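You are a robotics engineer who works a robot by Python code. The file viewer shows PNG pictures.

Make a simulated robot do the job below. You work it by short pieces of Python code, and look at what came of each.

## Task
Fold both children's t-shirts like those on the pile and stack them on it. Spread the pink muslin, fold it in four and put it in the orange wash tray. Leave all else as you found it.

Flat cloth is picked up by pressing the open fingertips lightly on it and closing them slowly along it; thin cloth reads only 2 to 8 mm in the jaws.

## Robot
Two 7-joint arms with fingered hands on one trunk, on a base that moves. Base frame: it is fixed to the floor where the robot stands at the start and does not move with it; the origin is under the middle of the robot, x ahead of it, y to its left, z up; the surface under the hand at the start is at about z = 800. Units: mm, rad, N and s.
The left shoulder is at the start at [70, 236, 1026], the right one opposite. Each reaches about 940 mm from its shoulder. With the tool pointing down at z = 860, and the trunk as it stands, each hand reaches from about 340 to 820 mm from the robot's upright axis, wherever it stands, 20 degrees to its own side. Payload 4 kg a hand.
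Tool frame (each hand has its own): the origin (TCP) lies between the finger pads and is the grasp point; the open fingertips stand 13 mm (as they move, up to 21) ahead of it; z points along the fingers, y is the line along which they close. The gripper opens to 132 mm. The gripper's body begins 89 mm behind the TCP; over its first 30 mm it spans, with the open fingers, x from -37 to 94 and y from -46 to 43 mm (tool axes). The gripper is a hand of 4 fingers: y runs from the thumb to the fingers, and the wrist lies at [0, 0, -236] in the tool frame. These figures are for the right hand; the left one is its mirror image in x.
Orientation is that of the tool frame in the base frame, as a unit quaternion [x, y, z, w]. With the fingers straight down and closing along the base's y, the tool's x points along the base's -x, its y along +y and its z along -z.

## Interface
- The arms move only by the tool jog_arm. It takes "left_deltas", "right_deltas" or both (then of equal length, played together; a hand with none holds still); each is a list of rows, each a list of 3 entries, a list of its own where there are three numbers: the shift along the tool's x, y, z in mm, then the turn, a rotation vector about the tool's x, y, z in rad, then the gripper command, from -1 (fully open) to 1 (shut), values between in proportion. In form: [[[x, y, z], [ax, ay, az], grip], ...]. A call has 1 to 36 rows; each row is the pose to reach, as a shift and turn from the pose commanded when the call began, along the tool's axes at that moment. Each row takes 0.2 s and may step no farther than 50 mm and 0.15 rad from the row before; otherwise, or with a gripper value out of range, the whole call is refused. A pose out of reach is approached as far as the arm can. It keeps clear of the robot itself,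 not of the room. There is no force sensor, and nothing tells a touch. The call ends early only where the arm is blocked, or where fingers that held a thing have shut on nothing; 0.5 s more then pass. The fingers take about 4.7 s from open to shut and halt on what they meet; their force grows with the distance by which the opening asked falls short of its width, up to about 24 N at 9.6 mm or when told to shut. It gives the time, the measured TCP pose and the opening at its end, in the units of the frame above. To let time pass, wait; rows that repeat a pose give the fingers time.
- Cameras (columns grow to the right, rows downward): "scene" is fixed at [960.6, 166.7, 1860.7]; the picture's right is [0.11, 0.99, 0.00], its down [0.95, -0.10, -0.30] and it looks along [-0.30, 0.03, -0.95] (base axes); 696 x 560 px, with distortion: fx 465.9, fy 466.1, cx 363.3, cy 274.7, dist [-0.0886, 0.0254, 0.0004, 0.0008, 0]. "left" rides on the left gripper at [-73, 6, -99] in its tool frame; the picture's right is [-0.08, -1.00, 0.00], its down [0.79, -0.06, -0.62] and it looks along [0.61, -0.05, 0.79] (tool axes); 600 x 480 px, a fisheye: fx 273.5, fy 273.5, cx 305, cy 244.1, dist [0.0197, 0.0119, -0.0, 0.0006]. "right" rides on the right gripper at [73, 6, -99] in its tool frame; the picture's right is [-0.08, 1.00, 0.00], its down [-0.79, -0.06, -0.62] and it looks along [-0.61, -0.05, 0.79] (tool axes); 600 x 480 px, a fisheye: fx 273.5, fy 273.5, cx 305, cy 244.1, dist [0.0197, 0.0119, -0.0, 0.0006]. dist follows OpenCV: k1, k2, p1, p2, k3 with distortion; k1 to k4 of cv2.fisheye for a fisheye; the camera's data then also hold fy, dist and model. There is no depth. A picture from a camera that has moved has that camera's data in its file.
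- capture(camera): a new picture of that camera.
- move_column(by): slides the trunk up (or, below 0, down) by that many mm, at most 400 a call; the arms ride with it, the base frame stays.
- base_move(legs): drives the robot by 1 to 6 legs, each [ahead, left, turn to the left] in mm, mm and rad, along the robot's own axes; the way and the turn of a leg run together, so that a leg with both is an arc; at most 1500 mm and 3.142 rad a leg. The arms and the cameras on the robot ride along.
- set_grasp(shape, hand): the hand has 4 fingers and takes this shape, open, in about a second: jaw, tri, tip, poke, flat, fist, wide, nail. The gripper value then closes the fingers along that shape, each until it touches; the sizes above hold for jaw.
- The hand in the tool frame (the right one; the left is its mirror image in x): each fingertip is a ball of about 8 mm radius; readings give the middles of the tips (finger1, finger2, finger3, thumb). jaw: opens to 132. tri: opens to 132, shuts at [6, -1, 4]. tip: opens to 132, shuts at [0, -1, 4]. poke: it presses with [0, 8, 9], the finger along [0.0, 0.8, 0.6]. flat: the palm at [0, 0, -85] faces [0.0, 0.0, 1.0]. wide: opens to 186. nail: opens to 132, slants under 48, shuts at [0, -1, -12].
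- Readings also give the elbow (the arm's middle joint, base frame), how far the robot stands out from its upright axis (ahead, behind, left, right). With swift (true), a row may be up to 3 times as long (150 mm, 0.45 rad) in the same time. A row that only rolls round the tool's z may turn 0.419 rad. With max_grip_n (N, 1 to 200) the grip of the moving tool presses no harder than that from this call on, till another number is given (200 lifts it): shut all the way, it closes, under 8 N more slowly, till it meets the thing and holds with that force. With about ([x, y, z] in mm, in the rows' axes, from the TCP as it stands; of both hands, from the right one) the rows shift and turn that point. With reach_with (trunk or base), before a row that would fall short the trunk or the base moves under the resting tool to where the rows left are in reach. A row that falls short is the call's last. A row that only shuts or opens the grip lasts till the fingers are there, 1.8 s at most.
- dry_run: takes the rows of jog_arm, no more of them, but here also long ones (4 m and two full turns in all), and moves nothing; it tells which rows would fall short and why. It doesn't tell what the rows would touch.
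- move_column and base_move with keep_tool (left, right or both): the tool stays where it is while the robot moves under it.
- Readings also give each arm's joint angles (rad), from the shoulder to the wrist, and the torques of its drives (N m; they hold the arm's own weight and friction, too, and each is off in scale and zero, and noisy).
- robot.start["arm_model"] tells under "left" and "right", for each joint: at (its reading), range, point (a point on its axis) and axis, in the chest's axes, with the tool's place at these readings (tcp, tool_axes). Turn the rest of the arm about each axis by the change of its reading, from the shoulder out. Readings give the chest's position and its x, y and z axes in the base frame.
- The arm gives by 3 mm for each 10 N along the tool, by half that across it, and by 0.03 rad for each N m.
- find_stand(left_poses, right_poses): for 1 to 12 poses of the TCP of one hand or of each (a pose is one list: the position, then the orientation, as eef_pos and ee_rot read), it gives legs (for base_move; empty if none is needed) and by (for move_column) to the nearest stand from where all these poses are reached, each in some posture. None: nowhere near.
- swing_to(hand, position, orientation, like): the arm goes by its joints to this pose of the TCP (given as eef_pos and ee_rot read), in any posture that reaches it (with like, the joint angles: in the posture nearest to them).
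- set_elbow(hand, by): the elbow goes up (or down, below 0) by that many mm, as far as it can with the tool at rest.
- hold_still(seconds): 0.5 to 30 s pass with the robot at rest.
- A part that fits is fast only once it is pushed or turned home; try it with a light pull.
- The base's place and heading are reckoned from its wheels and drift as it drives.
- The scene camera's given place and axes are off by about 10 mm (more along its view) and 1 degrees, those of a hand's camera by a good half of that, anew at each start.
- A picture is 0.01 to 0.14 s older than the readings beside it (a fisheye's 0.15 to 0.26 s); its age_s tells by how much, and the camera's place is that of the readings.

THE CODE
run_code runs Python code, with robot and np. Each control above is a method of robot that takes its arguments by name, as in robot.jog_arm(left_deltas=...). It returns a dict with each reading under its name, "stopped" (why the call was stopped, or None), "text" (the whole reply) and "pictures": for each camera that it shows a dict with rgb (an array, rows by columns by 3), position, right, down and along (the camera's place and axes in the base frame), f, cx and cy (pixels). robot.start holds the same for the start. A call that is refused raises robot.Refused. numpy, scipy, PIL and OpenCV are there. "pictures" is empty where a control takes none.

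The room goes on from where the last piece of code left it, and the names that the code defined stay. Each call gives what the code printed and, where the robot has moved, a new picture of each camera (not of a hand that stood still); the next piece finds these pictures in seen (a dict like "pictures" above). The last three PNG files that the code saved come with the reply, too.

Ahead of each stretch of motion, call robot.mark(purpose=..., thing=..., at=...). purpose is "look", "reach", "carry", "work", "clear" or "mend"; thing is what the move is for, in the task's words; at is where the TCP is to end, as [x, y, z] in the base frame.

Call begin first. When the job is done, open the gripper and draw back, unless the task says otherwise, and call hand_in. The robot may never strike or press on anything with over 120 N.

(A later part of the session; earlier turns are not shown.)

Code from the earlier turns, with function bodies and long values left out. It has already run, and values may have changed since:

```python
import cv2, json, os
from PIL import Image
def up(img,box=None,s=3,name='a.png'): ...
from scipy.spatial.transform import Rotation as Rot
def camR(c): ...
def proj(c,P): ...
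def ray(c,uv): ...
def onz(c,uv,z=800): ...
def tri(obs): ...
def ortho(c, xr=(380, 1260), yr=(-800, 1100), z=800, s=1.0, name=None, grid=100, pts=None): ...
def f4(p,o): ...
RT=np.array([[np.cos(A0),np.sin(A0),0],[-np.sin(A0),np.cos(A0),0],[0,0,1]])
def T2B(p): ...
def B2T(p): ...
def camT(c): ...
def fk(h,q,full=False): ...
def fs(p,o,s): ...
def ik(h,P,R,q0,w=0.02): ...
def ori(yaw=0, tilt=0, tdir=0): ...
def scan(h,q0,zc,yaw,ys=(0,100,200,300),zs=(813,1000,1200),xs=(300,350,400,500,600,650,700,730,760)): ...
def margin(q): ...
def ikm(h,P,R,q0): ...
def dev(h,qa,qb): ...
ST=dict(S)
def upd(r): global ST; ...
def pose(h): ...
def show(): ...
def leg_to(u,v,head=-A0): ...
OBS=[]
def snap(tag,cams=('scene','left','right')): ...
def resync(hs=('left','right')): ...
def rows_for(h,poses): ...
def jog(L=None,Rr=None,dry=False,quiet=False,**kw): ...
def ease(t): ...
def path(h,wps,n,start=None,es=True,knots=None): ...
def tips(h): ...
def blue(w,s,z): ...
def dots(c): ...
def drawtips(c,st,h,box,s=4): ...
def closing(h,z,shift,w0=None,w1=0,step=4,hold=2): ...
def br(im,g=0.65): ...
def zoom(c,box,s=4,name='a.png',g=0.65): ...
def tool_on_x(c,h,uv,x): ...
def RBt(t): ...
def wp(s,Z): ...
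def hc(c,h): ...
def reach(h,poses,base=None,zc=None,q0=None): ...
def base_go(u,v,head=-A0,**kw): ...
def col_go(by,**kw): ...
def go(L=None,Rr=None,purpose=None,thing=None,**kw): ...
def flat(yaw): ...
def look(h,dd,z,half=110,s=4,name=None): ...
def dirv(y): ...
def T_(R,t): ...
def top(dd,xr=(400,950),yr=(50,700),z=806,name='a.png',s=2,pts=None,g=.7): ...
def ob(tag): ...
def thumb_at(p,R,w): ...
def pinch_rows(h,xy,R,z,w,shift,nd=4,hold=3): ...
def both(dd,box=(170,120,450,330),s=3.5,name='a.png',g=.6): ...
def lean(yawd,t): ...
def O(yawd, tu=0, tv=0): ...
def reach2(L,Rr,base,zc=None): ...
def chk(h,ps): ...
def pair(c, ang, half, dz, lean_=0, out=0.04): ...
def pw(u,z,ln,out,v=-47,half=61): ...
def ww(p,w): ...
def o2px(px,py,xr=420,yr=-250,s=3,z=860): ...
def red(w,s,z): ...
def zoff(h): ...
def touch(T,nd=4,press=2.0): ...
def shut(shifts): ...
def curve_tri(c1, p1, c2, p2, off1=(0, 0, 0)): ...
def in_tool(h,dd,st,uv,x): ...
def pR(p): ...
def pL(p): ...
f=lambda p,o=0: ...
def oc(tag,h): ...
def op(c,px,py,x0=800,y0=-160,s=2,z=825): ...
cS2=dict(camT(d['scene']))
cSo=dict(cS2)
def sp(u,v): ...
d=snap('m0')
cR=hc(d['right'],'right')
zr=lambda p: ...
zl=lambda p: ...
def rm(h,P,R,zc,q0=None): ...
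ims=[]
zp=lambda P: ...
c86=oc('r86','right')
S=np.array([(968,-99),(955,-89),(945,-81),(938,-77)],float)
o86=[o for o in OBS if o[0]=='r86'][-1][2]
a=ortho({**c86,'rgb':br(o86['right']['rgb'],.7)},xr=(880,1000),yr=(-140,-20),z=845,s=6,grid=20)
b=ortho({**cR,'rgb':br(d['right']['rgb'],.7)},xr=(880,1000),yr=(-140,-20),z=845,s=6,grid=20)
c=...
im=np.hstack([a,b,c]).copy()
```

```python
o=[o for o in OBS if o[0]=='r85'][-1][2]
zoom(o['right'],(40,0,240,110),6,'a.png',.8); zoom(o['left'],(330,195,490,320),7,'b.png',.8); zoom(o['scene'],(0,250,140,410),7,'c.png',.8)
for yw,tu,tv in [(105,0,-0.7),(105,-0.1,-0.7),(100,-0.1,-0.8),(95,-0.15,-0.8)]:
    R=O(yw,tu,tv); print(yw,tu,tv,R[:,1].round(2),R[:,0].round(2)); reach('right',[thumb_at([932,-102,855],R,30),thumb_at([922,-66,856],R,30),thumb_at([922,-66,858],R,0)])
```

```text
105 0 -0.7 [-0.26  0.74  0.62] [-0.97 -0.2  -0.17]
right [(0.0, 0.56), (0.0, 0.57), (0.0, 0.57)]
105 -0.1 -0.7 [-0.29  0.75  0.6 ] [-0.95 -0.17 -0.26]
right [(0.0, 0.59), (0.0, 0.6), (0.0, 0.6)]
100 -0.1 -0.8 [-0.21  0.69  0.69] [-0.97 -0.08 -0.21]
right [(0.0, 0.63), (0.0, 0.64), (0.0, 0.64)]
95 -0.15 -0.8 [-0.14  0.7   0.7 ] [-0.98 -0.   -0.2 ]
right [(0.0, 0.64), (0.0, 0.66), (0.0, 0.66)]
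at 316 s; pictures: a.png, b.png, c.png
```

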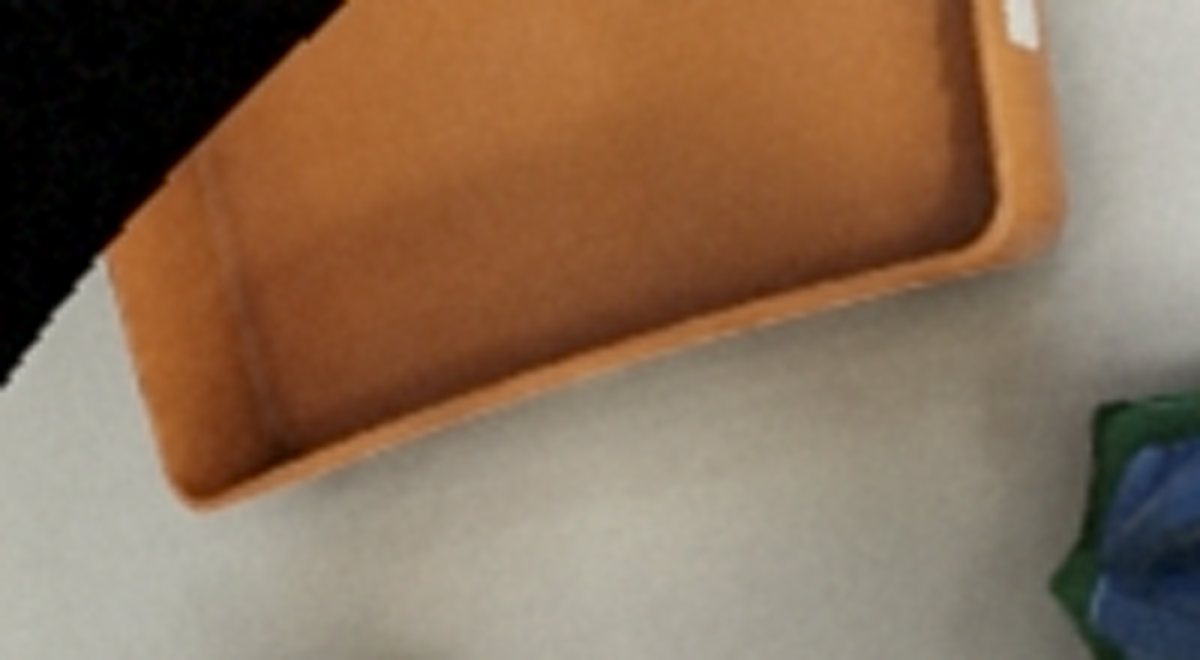

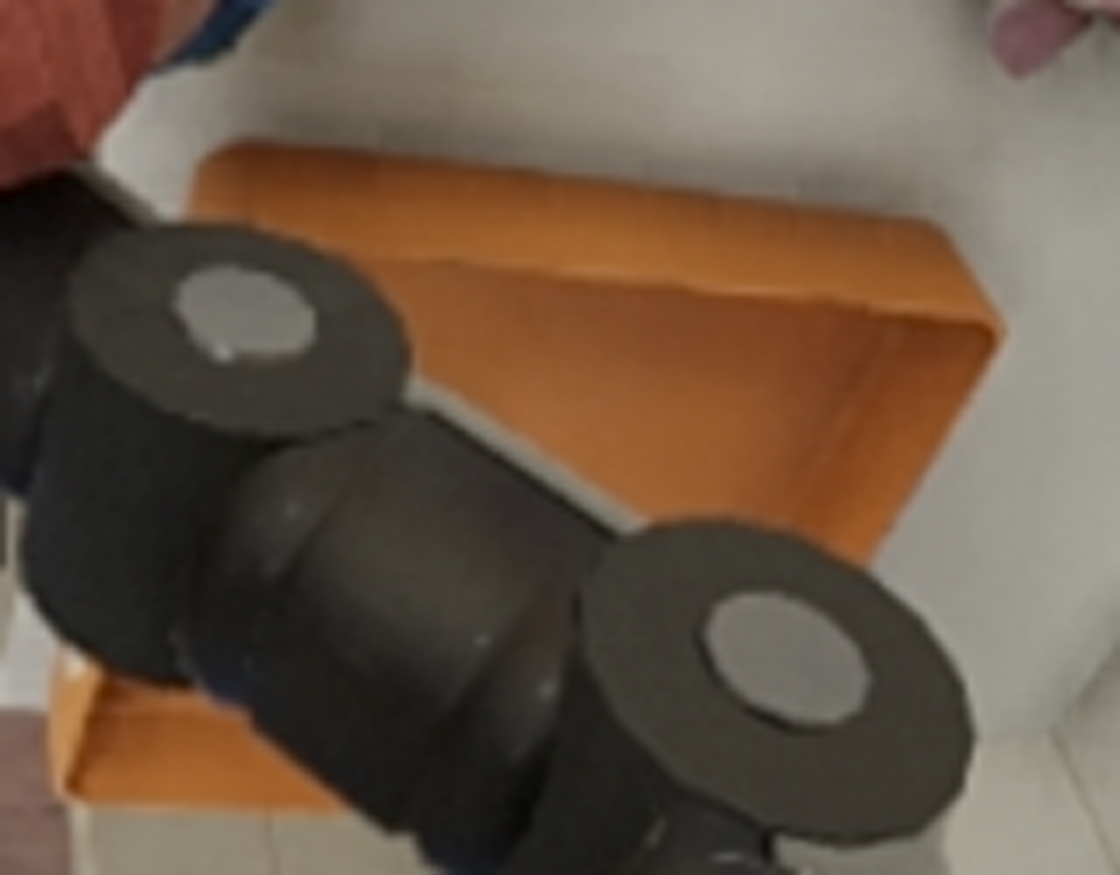

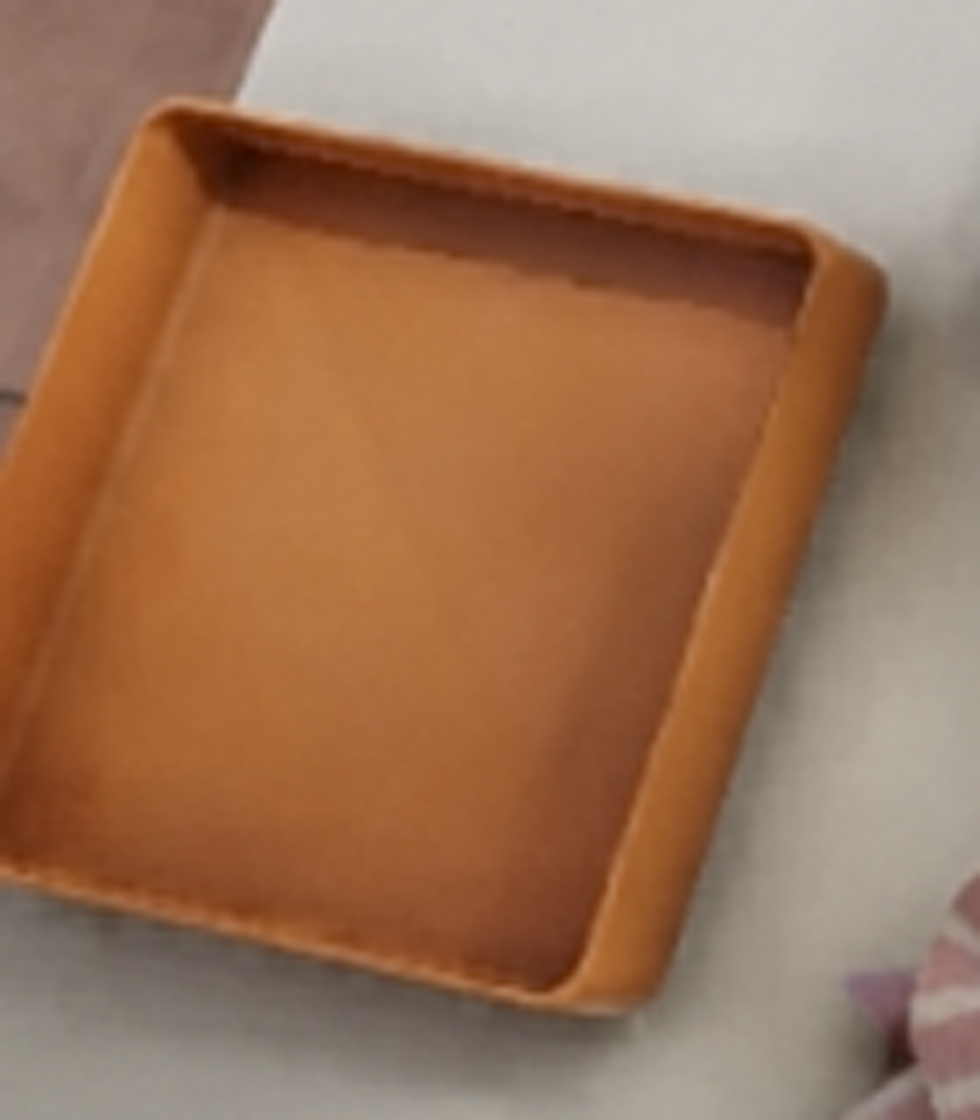

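```python
a=lambda p:(oc('r85','right'),[np.array(p)/6+[40,0]-0.42]); b=lambda p:(oc('r85','left'),[np.array(p)/7+[330,195]-0.43]); c=lambda p:(cSo,[np.array(p)/7+[0,250]-0.43])
print('far-left rim',tri([a((195,505)),b((997,328))]),tri([a((195,505)),b((997,328)),c((572,992))]))
print('near-left rim',tri([a((990,235)),c((817,238))]))
print('near-right rim',tri([b((68,795)),c((160,108))]))
for z in (875,): print(onz(cSo,np.array([(572,992),(817,238),(160,108),(0,870)])/7+[0,250]-0.43,z).round(0))
print('floor',onz(cSo,np.array([(240,150),(215,205),(0,790)])/7+[0,250]-0.43,806).round(0),'outer foot',onz(cSo,np.array([(888,290),(655,1000)])/7+[0,250]-0.43,803).round(0))
```

```text
far-left rim (array([ 943.02321624, -202.91802826,  850.94943752]), [1.9, 1.9]) (array([ 940.90833787, -201.48610798,  852.31058504]), [2.8, 1.3, 1.8])
near-left rim (array([ 693.423558  , -200.68028206,  855.3474743 ]), [1.2, 1.2])
near-right rim (array([ 690.92949109, -454.102232  ,  844.94810033]), [1.9, 1.9])
[[ 939. -186.  875.]
 [ 696. -188.  875.]
 [ 695. -430.  875.]
 [ 942. -384.  875.]]
floor [[ 692. -453.  806.]
 [ 713. -454.  806.]
 [ 921. -450.  806.]] outer foot [[ 696. -200.  803.]
 [ 940. -201.  803.]]
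at 316 s; pictures: none, as the robot has not moved
```

```python
Rm=O(102,-0.1,-0.85)
Rr=path('right',[([935,-105,925],O(140,-0.12,-0.45),36),thumb_at([934,-112,872],Rm,32),thumb_at([932,-100,856],Rm,32)],17)
r=go(None,Rr,'reach','pink muslin')
d=snap('m1',['right','left','scene'])
zoom(d['right'],(180,110,440,350),4,'a.png',.8); zoom(d['left'],(250,240,430,420),5,'b.png',.8)
```

```text
right [924.6 -86.3 879.9] off [-0.6 -0.3  2.7] [ 0.007 -0.007  0.001] w 32.3 q [ 1.42  0.79 -1.73  1.42 -0.64  0.54  0.58] tq [20.6  1.   9.5  0.9  1.1  0.5  0. ]
at 320 s; pictures: scene, right, a.png, b.png
```

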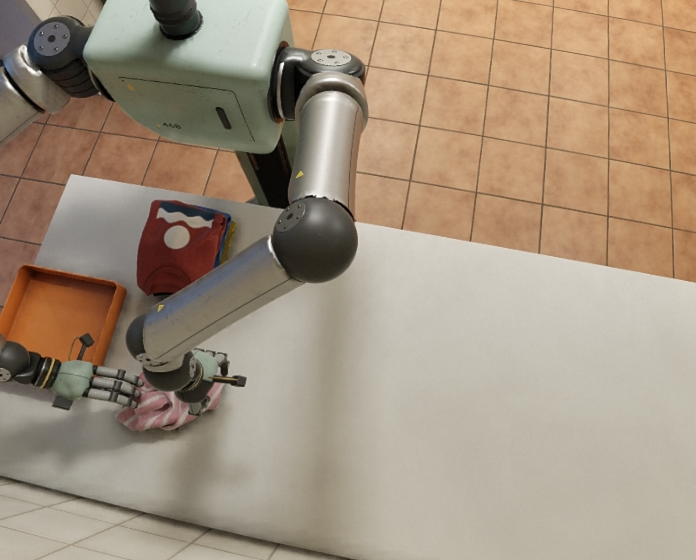

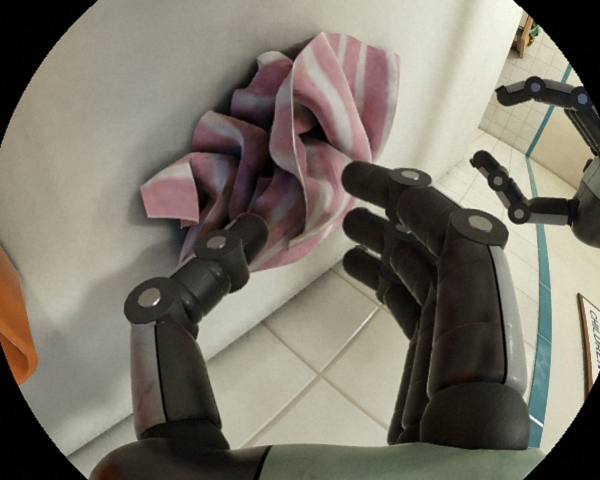

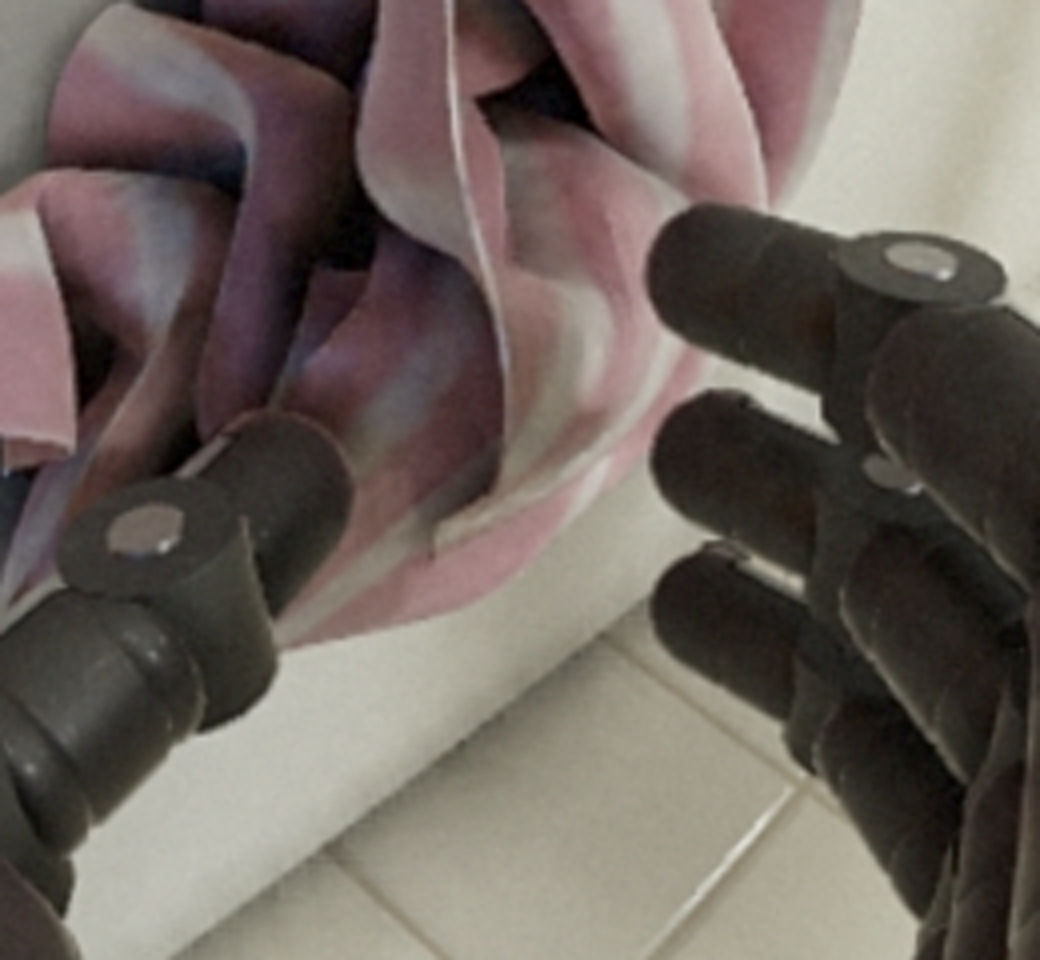

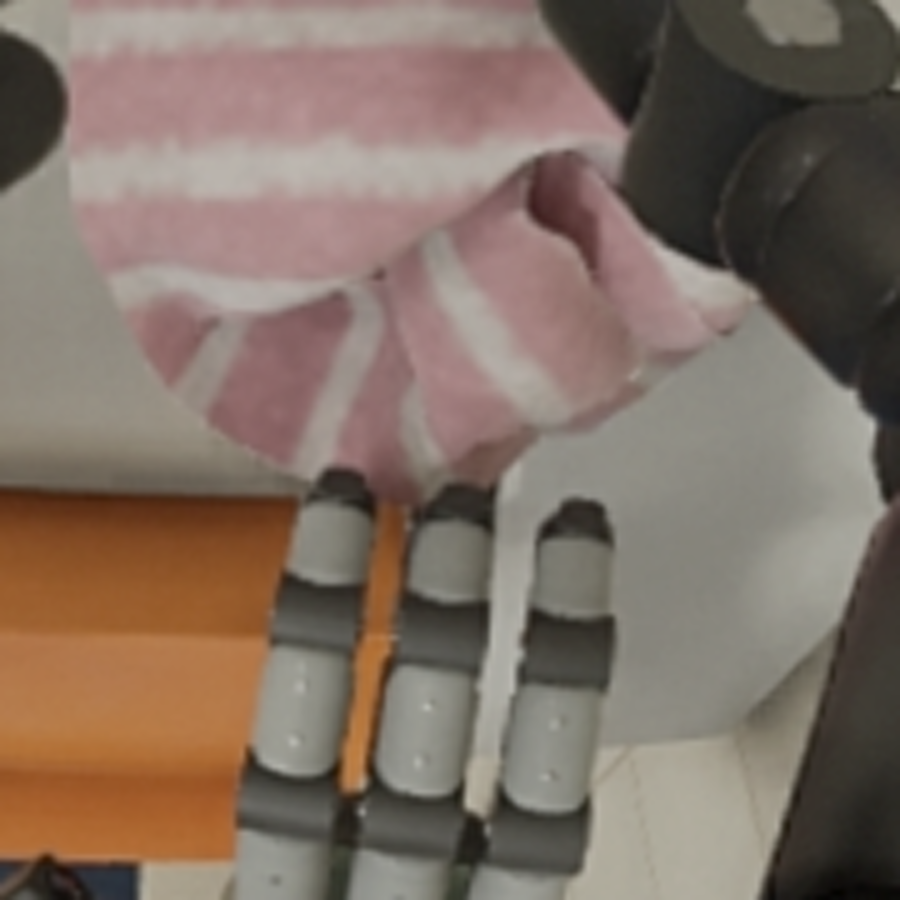

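```python
c1=hc(d['right'],'right'); c0=oc('m0','right')
E=curve_tri(c0,zp([(267,609),(320,585),(370,568),(450,549),(560,547),(605,547)]),c1,np.array([(452,0),(455,130),(475,240),(497,330),(507,420),(497,485),(435,525),(433,555)])/4+[180,110]-0.375)
print(E)
P,R=pose('right'); P=B2T(P); R=RT.T@R
print(((E[:,:3]-P)@R).round(1)); print((tips('right')@R.T+P).round(1))
print(curve_tri(c0,zp([(290,290),(400,400),(500,520)]),c1,np.array([(300,540),(350,460),(400,390),(450,320),(470,290)])/4+[180,110]-0.375))
```

```text
[[962.7 -65.4 858.    0.2]
 [953.2 -71.5 862.5   0.2]
 [945.3 -75.5 865.5   0.2]
 [933.2 -81.7 873.    0.3]
 [919.  -85.  879.5   0.3]
 [913.5 -84.4 878.    0.2]]
[[-33.3 -11.7  33.5]
 [-24.7 -10.1  25.1]
 [-17.4  -8.5  19.4]
 [ -7.   -4.1   8.8]
 [  5.4   2.    0.8]
 [ 11.    2.7   1.7]]
[[ 896.6  -69.6  887.7]
 [ 918.4  -66.3  894.9]
 [ 940.6  -63.8  900. ]
 [ 930.8 -100.6  858. ]]
[[ 955.4 -111.1  851.    41.4]
 [ 940.2  -97.7  860.5    2.9]
 [ 928.2  -78.8  857.     0.1]]
at 320 s; pictures: none, as the robot has not moved
```

```python
Rr=path('right',[thumb_at([928,-82,857.5],Rm,30),thumb_at([927,-68,860],Rm,26)],6)
Rr+=[thumb_at([927,-68+i*0.3,860+i*0.6],Rm,max(0,26-4.5*i)) for i in range(1,7)]; Rr+=[Rr[-1]]*3
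r=go(None,Rr,'reach','pink muslin'); print(tips('right'))
d=snap('m2',['right','left','scene'])
zoom(d['right'],(180,110,440,350),4,'a.png',.8); zoom(d['left'],(250,240,430,420),5,'b.png',.8)
```

```text
right [922.9 -62.9 875.3] off [-1.3 -0.2  1.9] [ 0.007 -0.007  0.001] w 0.0 q [ 1.4   0.75 -1.71  1.43 -0.63  0.49  0.6 ] tq [20.7  0.5  9.6  0.9  1.3  0.6  0. ]
[[ 23.7   0.4   3.7]
 [ -0.2   7.3   7.1]
 [-22.3  -3.7   3.8]
 [ -0.1  -9.3   3.7]]
at 324 s; pictures: scene, right, a.png, b.png
```

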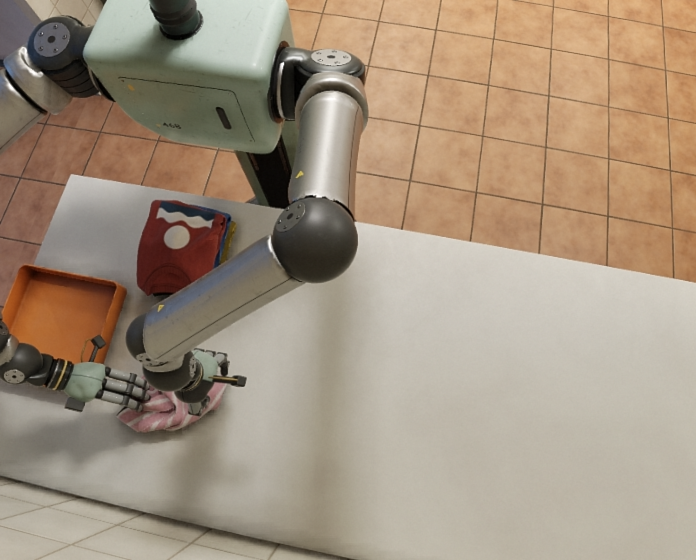

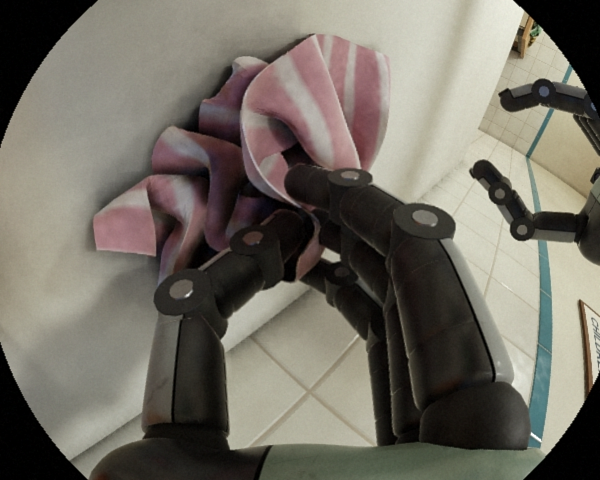

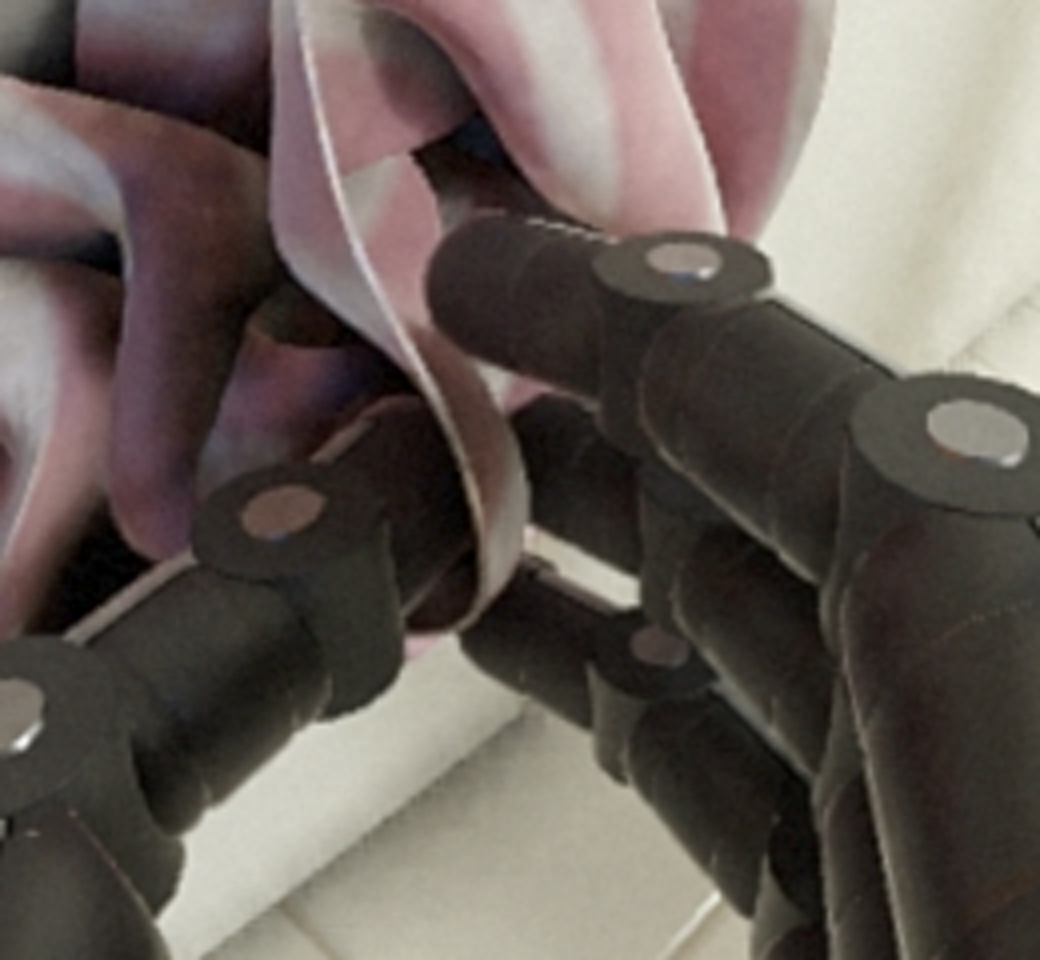

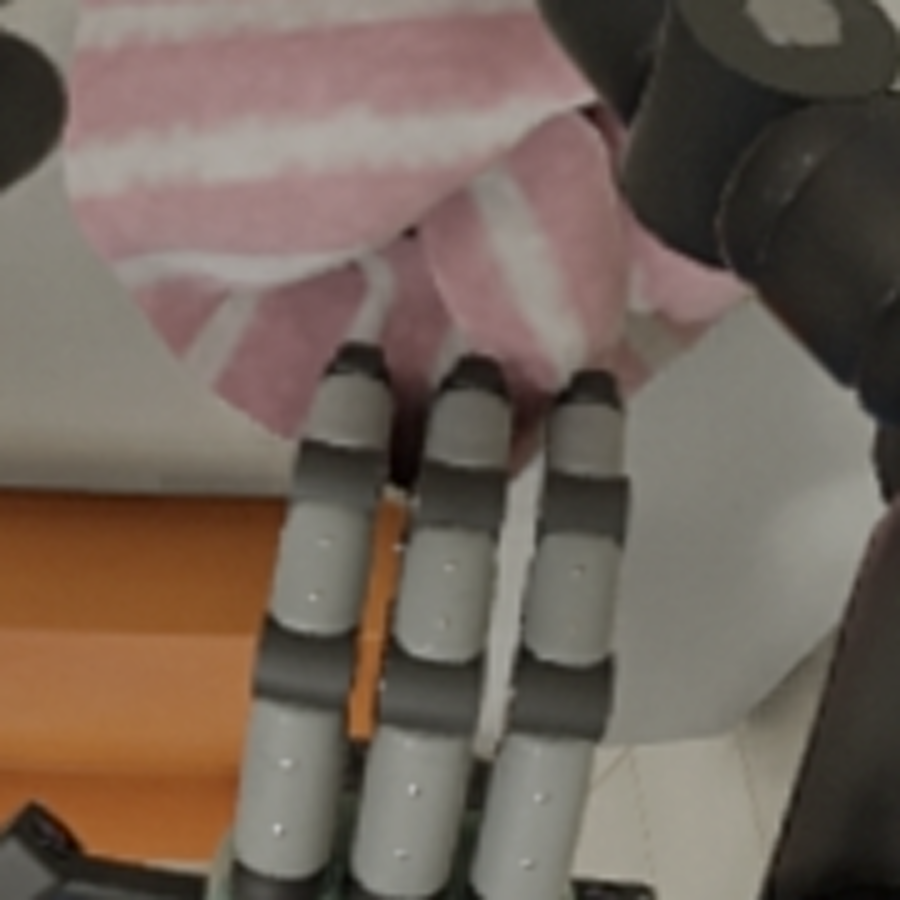

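```python
def AZ(azd,el,roll=0):
    # tool z along azimuth azd, el below the horizontal; tool x up; roll about tool z
    a=np.radians(azd); z=np.array([np.cos(el)*np.cos(a),np.cos(el)*np.sin(a),-np.sin(el)]); x=np.array([np.sin(el)*np.cos(a),np.sin(el)*np.sin(a),np.cos(el)])
    return np.c_[x,np.cross(z,x),z]@Rot.from_rotvec([0,0,roll]).as_matrix()
WR=[([915,-58,1120],O(85,-0.25,-0.6),0),([895,-45,1330],O(50,-0.5,-0.3),0)]
WL=[([830,170,1030],O(190,-0.15,0.45),44),([790,165,975],AZ(-65,0.45),46)]
reach2(WL,WR,(297,27),1350)
robot.mark(purpose='work',thing='pink muslin',at=T2B([895,-45,1330]).round(0).tolist())
r=col_go(130); print(r['stopped']); show()
d=snap('m3',['right','left','scene'])
zoom(d['right'],(100,40,440,350),3,'a.png',.8); zoom(d['left'],(200,140,430,420),4,'b.png',.8)
```

```text
left e0.0 m0.48 j7 -0.4 right e0.0 m0.54 j7 1.1 gap 310.0
 left e0.0 m0.56 j7 -0.8 right e0.0 m0.35 j7 2.0 gap 471.0
chest [298.7, -60.9, 1352.1]
None
left T [ 868.2   91.6 1045.4] w 40.9 q [ 2.02  0.22 -2.23  1.63 -0.94  0.36 -0.17] z [ 0.051 -0.038 -0.998] y [-0.999 -0.006 -0.051]
right T [ 923.8  -63.6 1004.9] w 0.0 q [ 1.41  0.75 -1.73  1.43 -0.62  0.5   0.61] z [ 0.088  0.754 -0.651] y [-0.25   0.649  0.718]
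base [292.6, -58.7, -0.293] chest [298.7, -60.9, 1352.1] t 326.1
at 326 s; pictures: scene, right, left, a.png, b.png
```

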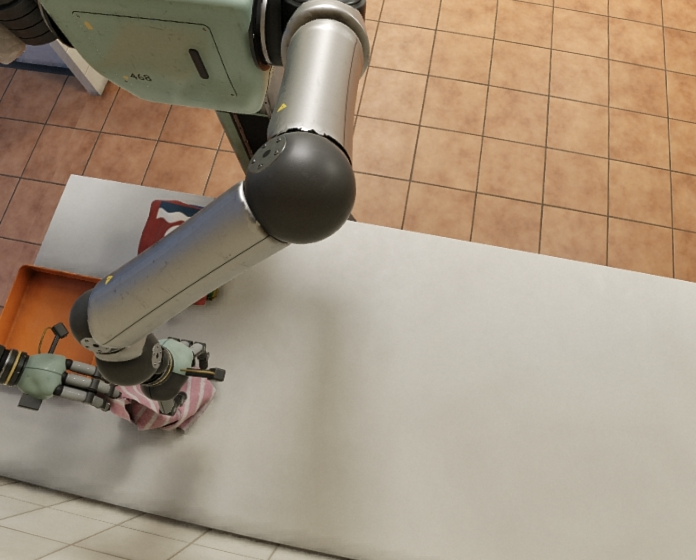

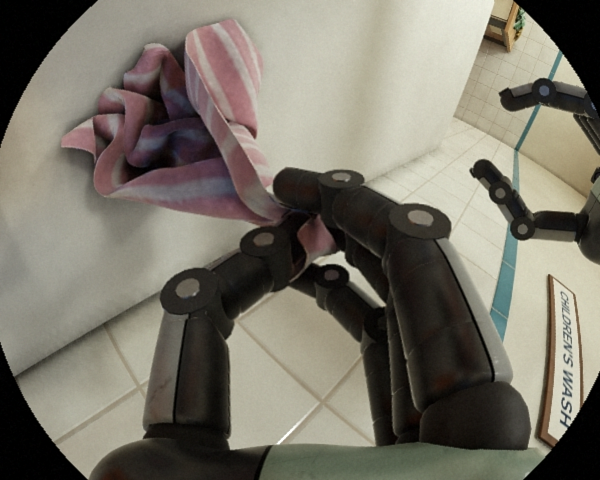

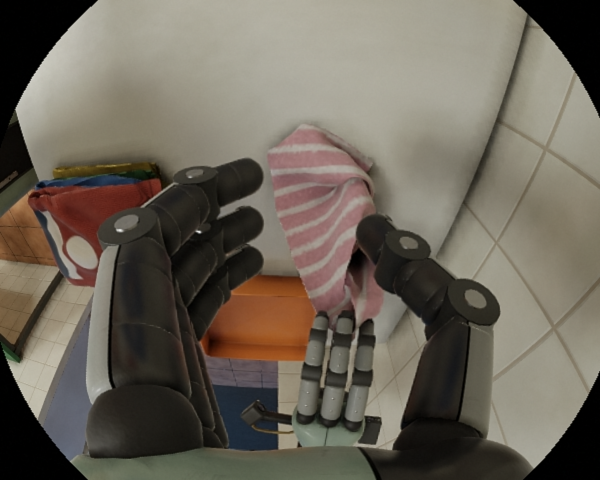

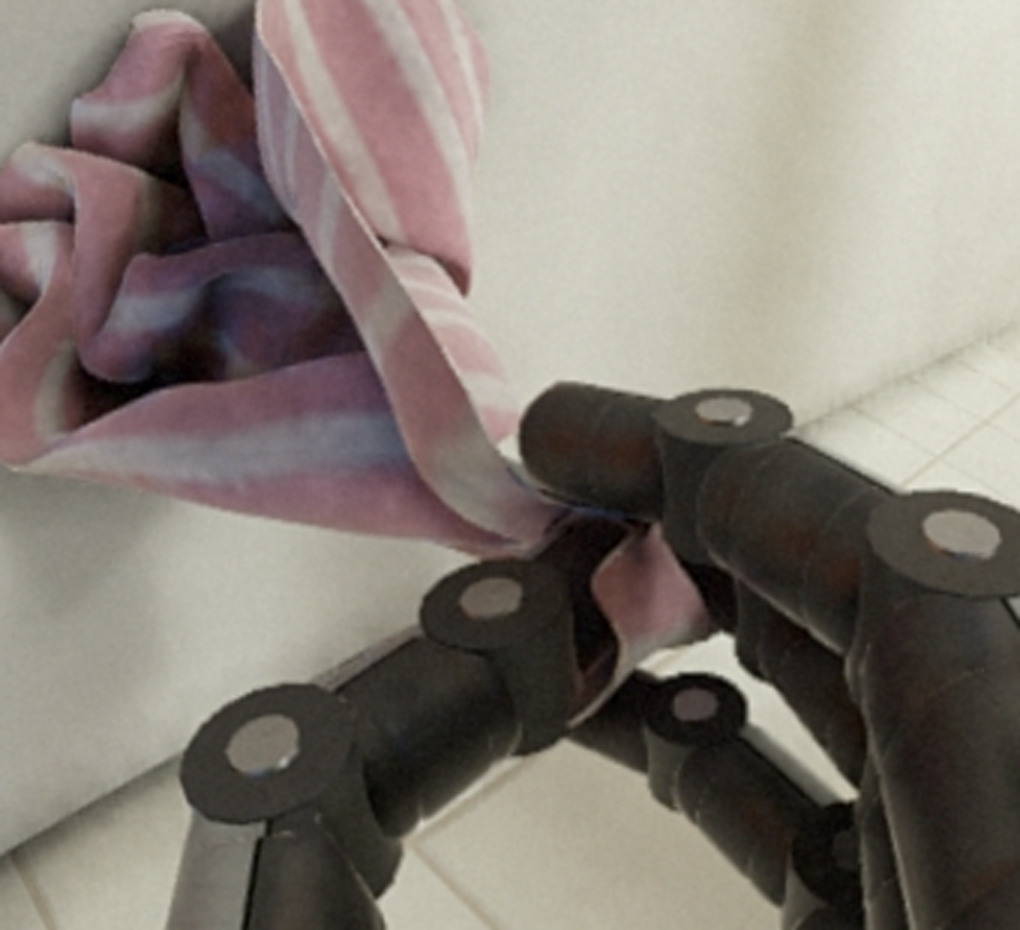

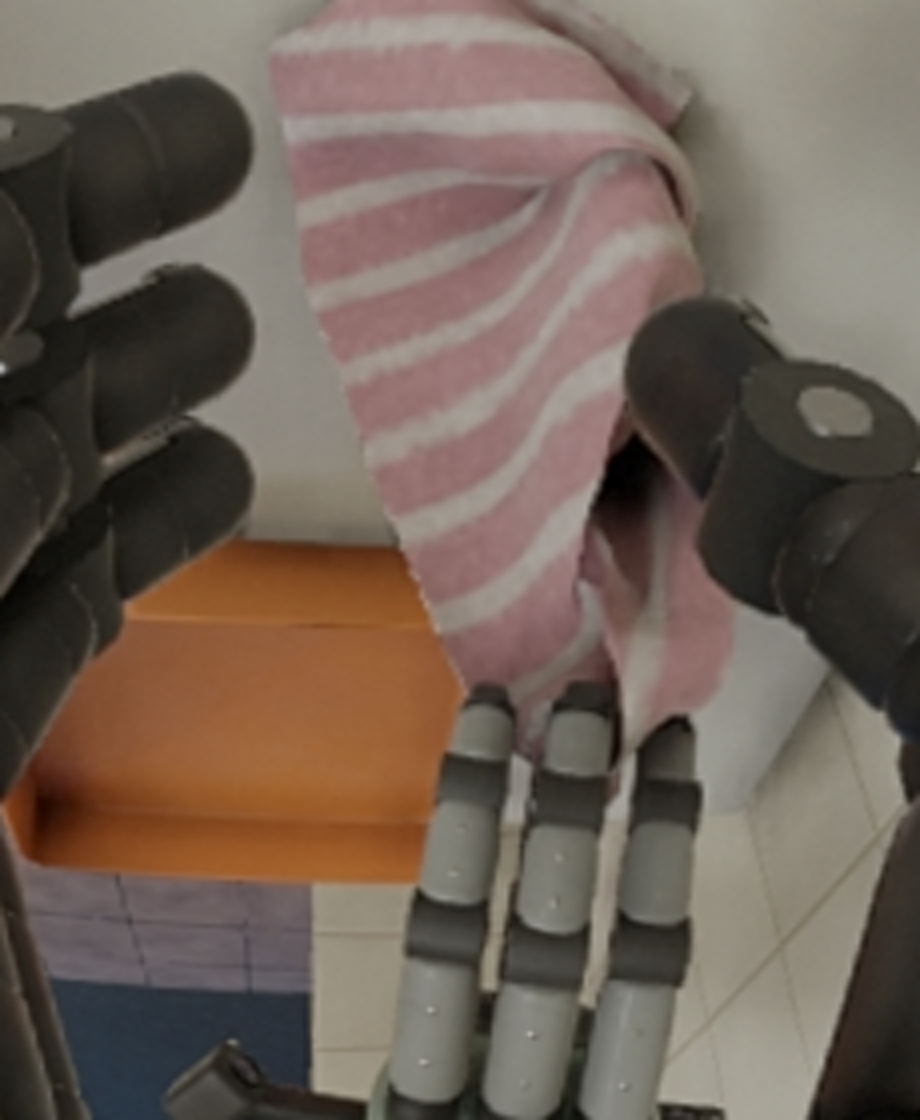

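```python
print(tips('right'))
for tag in ['r70','r74','r77','r78','m2','m3']:
    o=[o for o in OBS if o[0]==tag][-1][1]; print(tag,o['right_fingertips'],o['right_grip_width'],o['left_fingertips'],o['left_grip_width'])
zoom(d['right'],(240,160,380,300),8,'a.png',.55)
```

```text
[[ 22.8  -3.8   2. ]
 [ -0.2   9.6   8.5]
 [-23.3  -7.7   2.3]
 [  0.1  -3.8   2.9]]
r70 [[22.6, 3.9, 3.9], [-0.6, 10.1, 6.1], [-22.5, 4.1, 3.8], [-0.1, -5.3, 1.0]] 0.0 [[-23.0, -1.4, 2.2], [-0.3, 12.7, 7.4], [23.3, -1.1, 1.8], [0.0, -2.9, 1.0]] 0.0
r74 [[23.3, 1.3, 1.1], [0.1, 13.2, 6.3], [-23.4, 2.5, 3.1], [0.2, -5.3, 0.9]] 1.0 [[-23.0, -1.4, 2.2], [-0.3, 12.7, 7.4], [23.3, -1.1, 1.8], [0.0, -2.9, 1.0]] 0.0
r77 [[22.9, 3.2, 3.0], [0.2, 11.4, 5.3], [-23.0, 4.4, 2.3], [0.0, -5.5, 1.4]] 4.3 [[-23.6, 4.0, 1.9], [0.3, 12.5, 4.8], [23.3, 6.5, 4.0], [-0.2, -5.3, -0.1]] 5.9
r78 [[22.6, 2.3, 1.9], [0.0, 13.1, 6.3], [-23.3, 2.7, 3.2], [-0.2, -5.1, 1.4]] 2.3 [[-23.1, 3.2, 2.2], [0.4, 13.8, 4.6], [22.9, 4.8, 3.3], [-0.2, -5.3, -0.1]] 4.0
m2 [[23.7, 0.4, 3.7], [-0.2, 7.3, 7.1], [-22.3, -3.7, 3.8], [-0.1, -9.3, 3.7]] 0.0 [[-23.2, 29.0, 5.0], [0.4, 27.9, 4.8], [23.0, 29.0, 6.2], [-0.1, -29.9, 4.6]] 40.9
m3 [[22.8, -3.8, 2.0], [-0.2, 9.6, 8.5], [-23.3, -7.7, 2.3], [0.1, -3.8, 2.9]] 0.0 [[-23.2, 29.0, 5.0], [0.4, 27.9, 4.8], [23.0, 29.0, 6.2], [-0.1, -29.9, 4.6]] 40.9
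at 326 s; pictures: a.png
```

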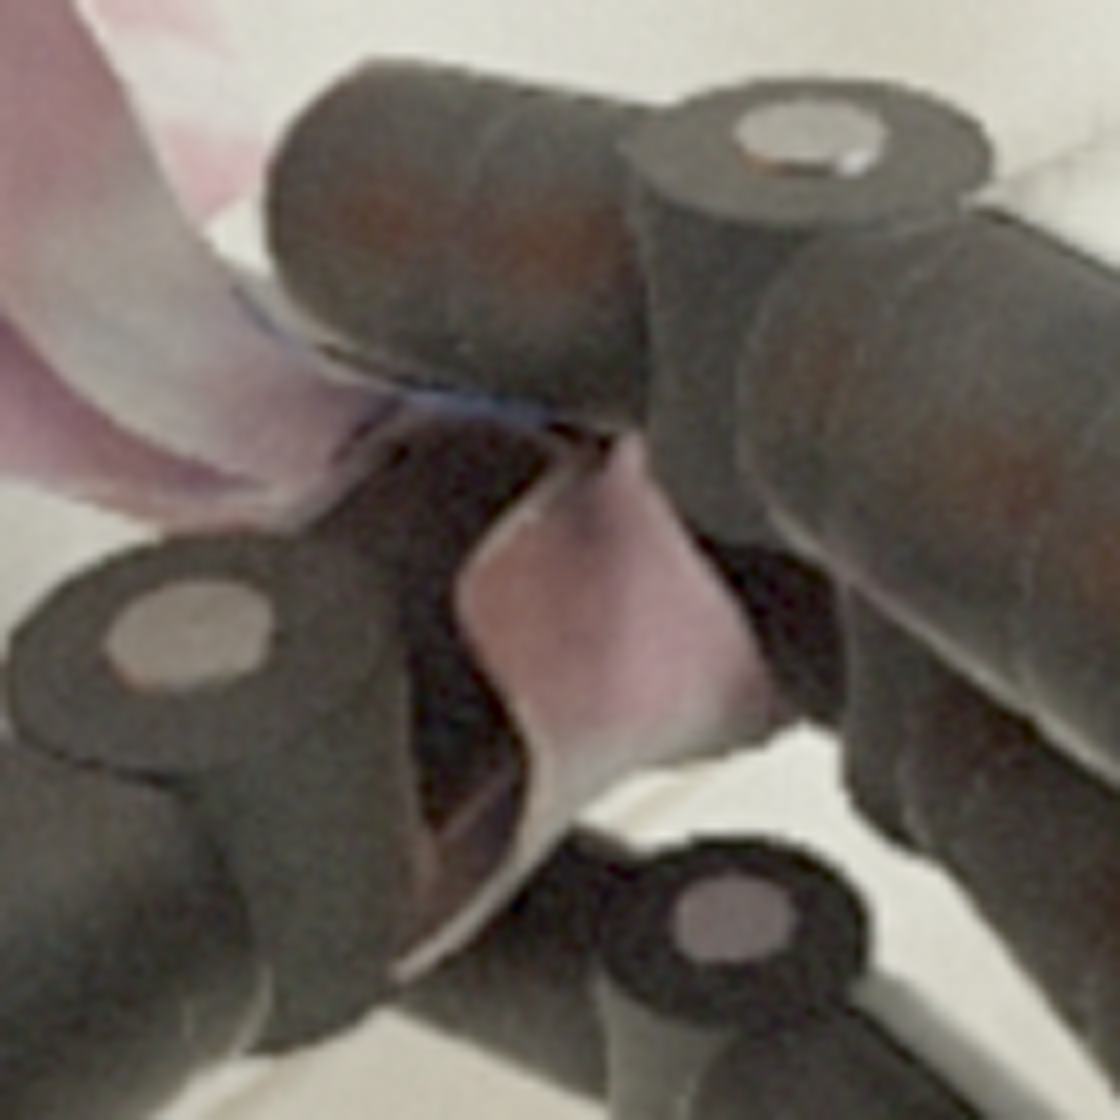

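```python
L=path('left',WL,20); Rr=path('right',WR,20)
r=go(L,Rr,'work','pink muslin')
d=snap('m4',['right','left','scene'])
Image.fromarray(cv2.resize(br(d['right']['rgb'],.8),None,fx=2,fy=2,interpolation=cv2.INTER_CUBIC)).save('a.png')
Image.fromarray(cv2.resize(br(d['left']['rgb'],.8),None,fx=2,fy=2,interpolation=cv2.INTER_CUBIC)).save('b.png')
zoom(d['scene'],(0,280,280,500),4,'c.png',.8)
```

```text
left [787.9 160.5 975.4] off [-2.1 -4.5  0.4] [-0.016 -0.006  0.006] w 43.9 q [ 1.35  1.18 -2.17  2.    0.16  0.2  -0.53] tq [11.6  1.6  9.   2.3  1.8  0.6 -0.1]
right [ 890.3  -46.4 1332.9] off [-4.7 -1.4  2.9] [ 0.007 -0.011 -0.004] w 0.0 q [ 2.22  0.62 -1.65  1.84 -1.25  0.18  2.04] tq [16.9 -1.8  8.4 -4.2  0.9 -0.3  0. ]
at 331 s; pictures: scene, right, left, a.png, b.png, c.png
```

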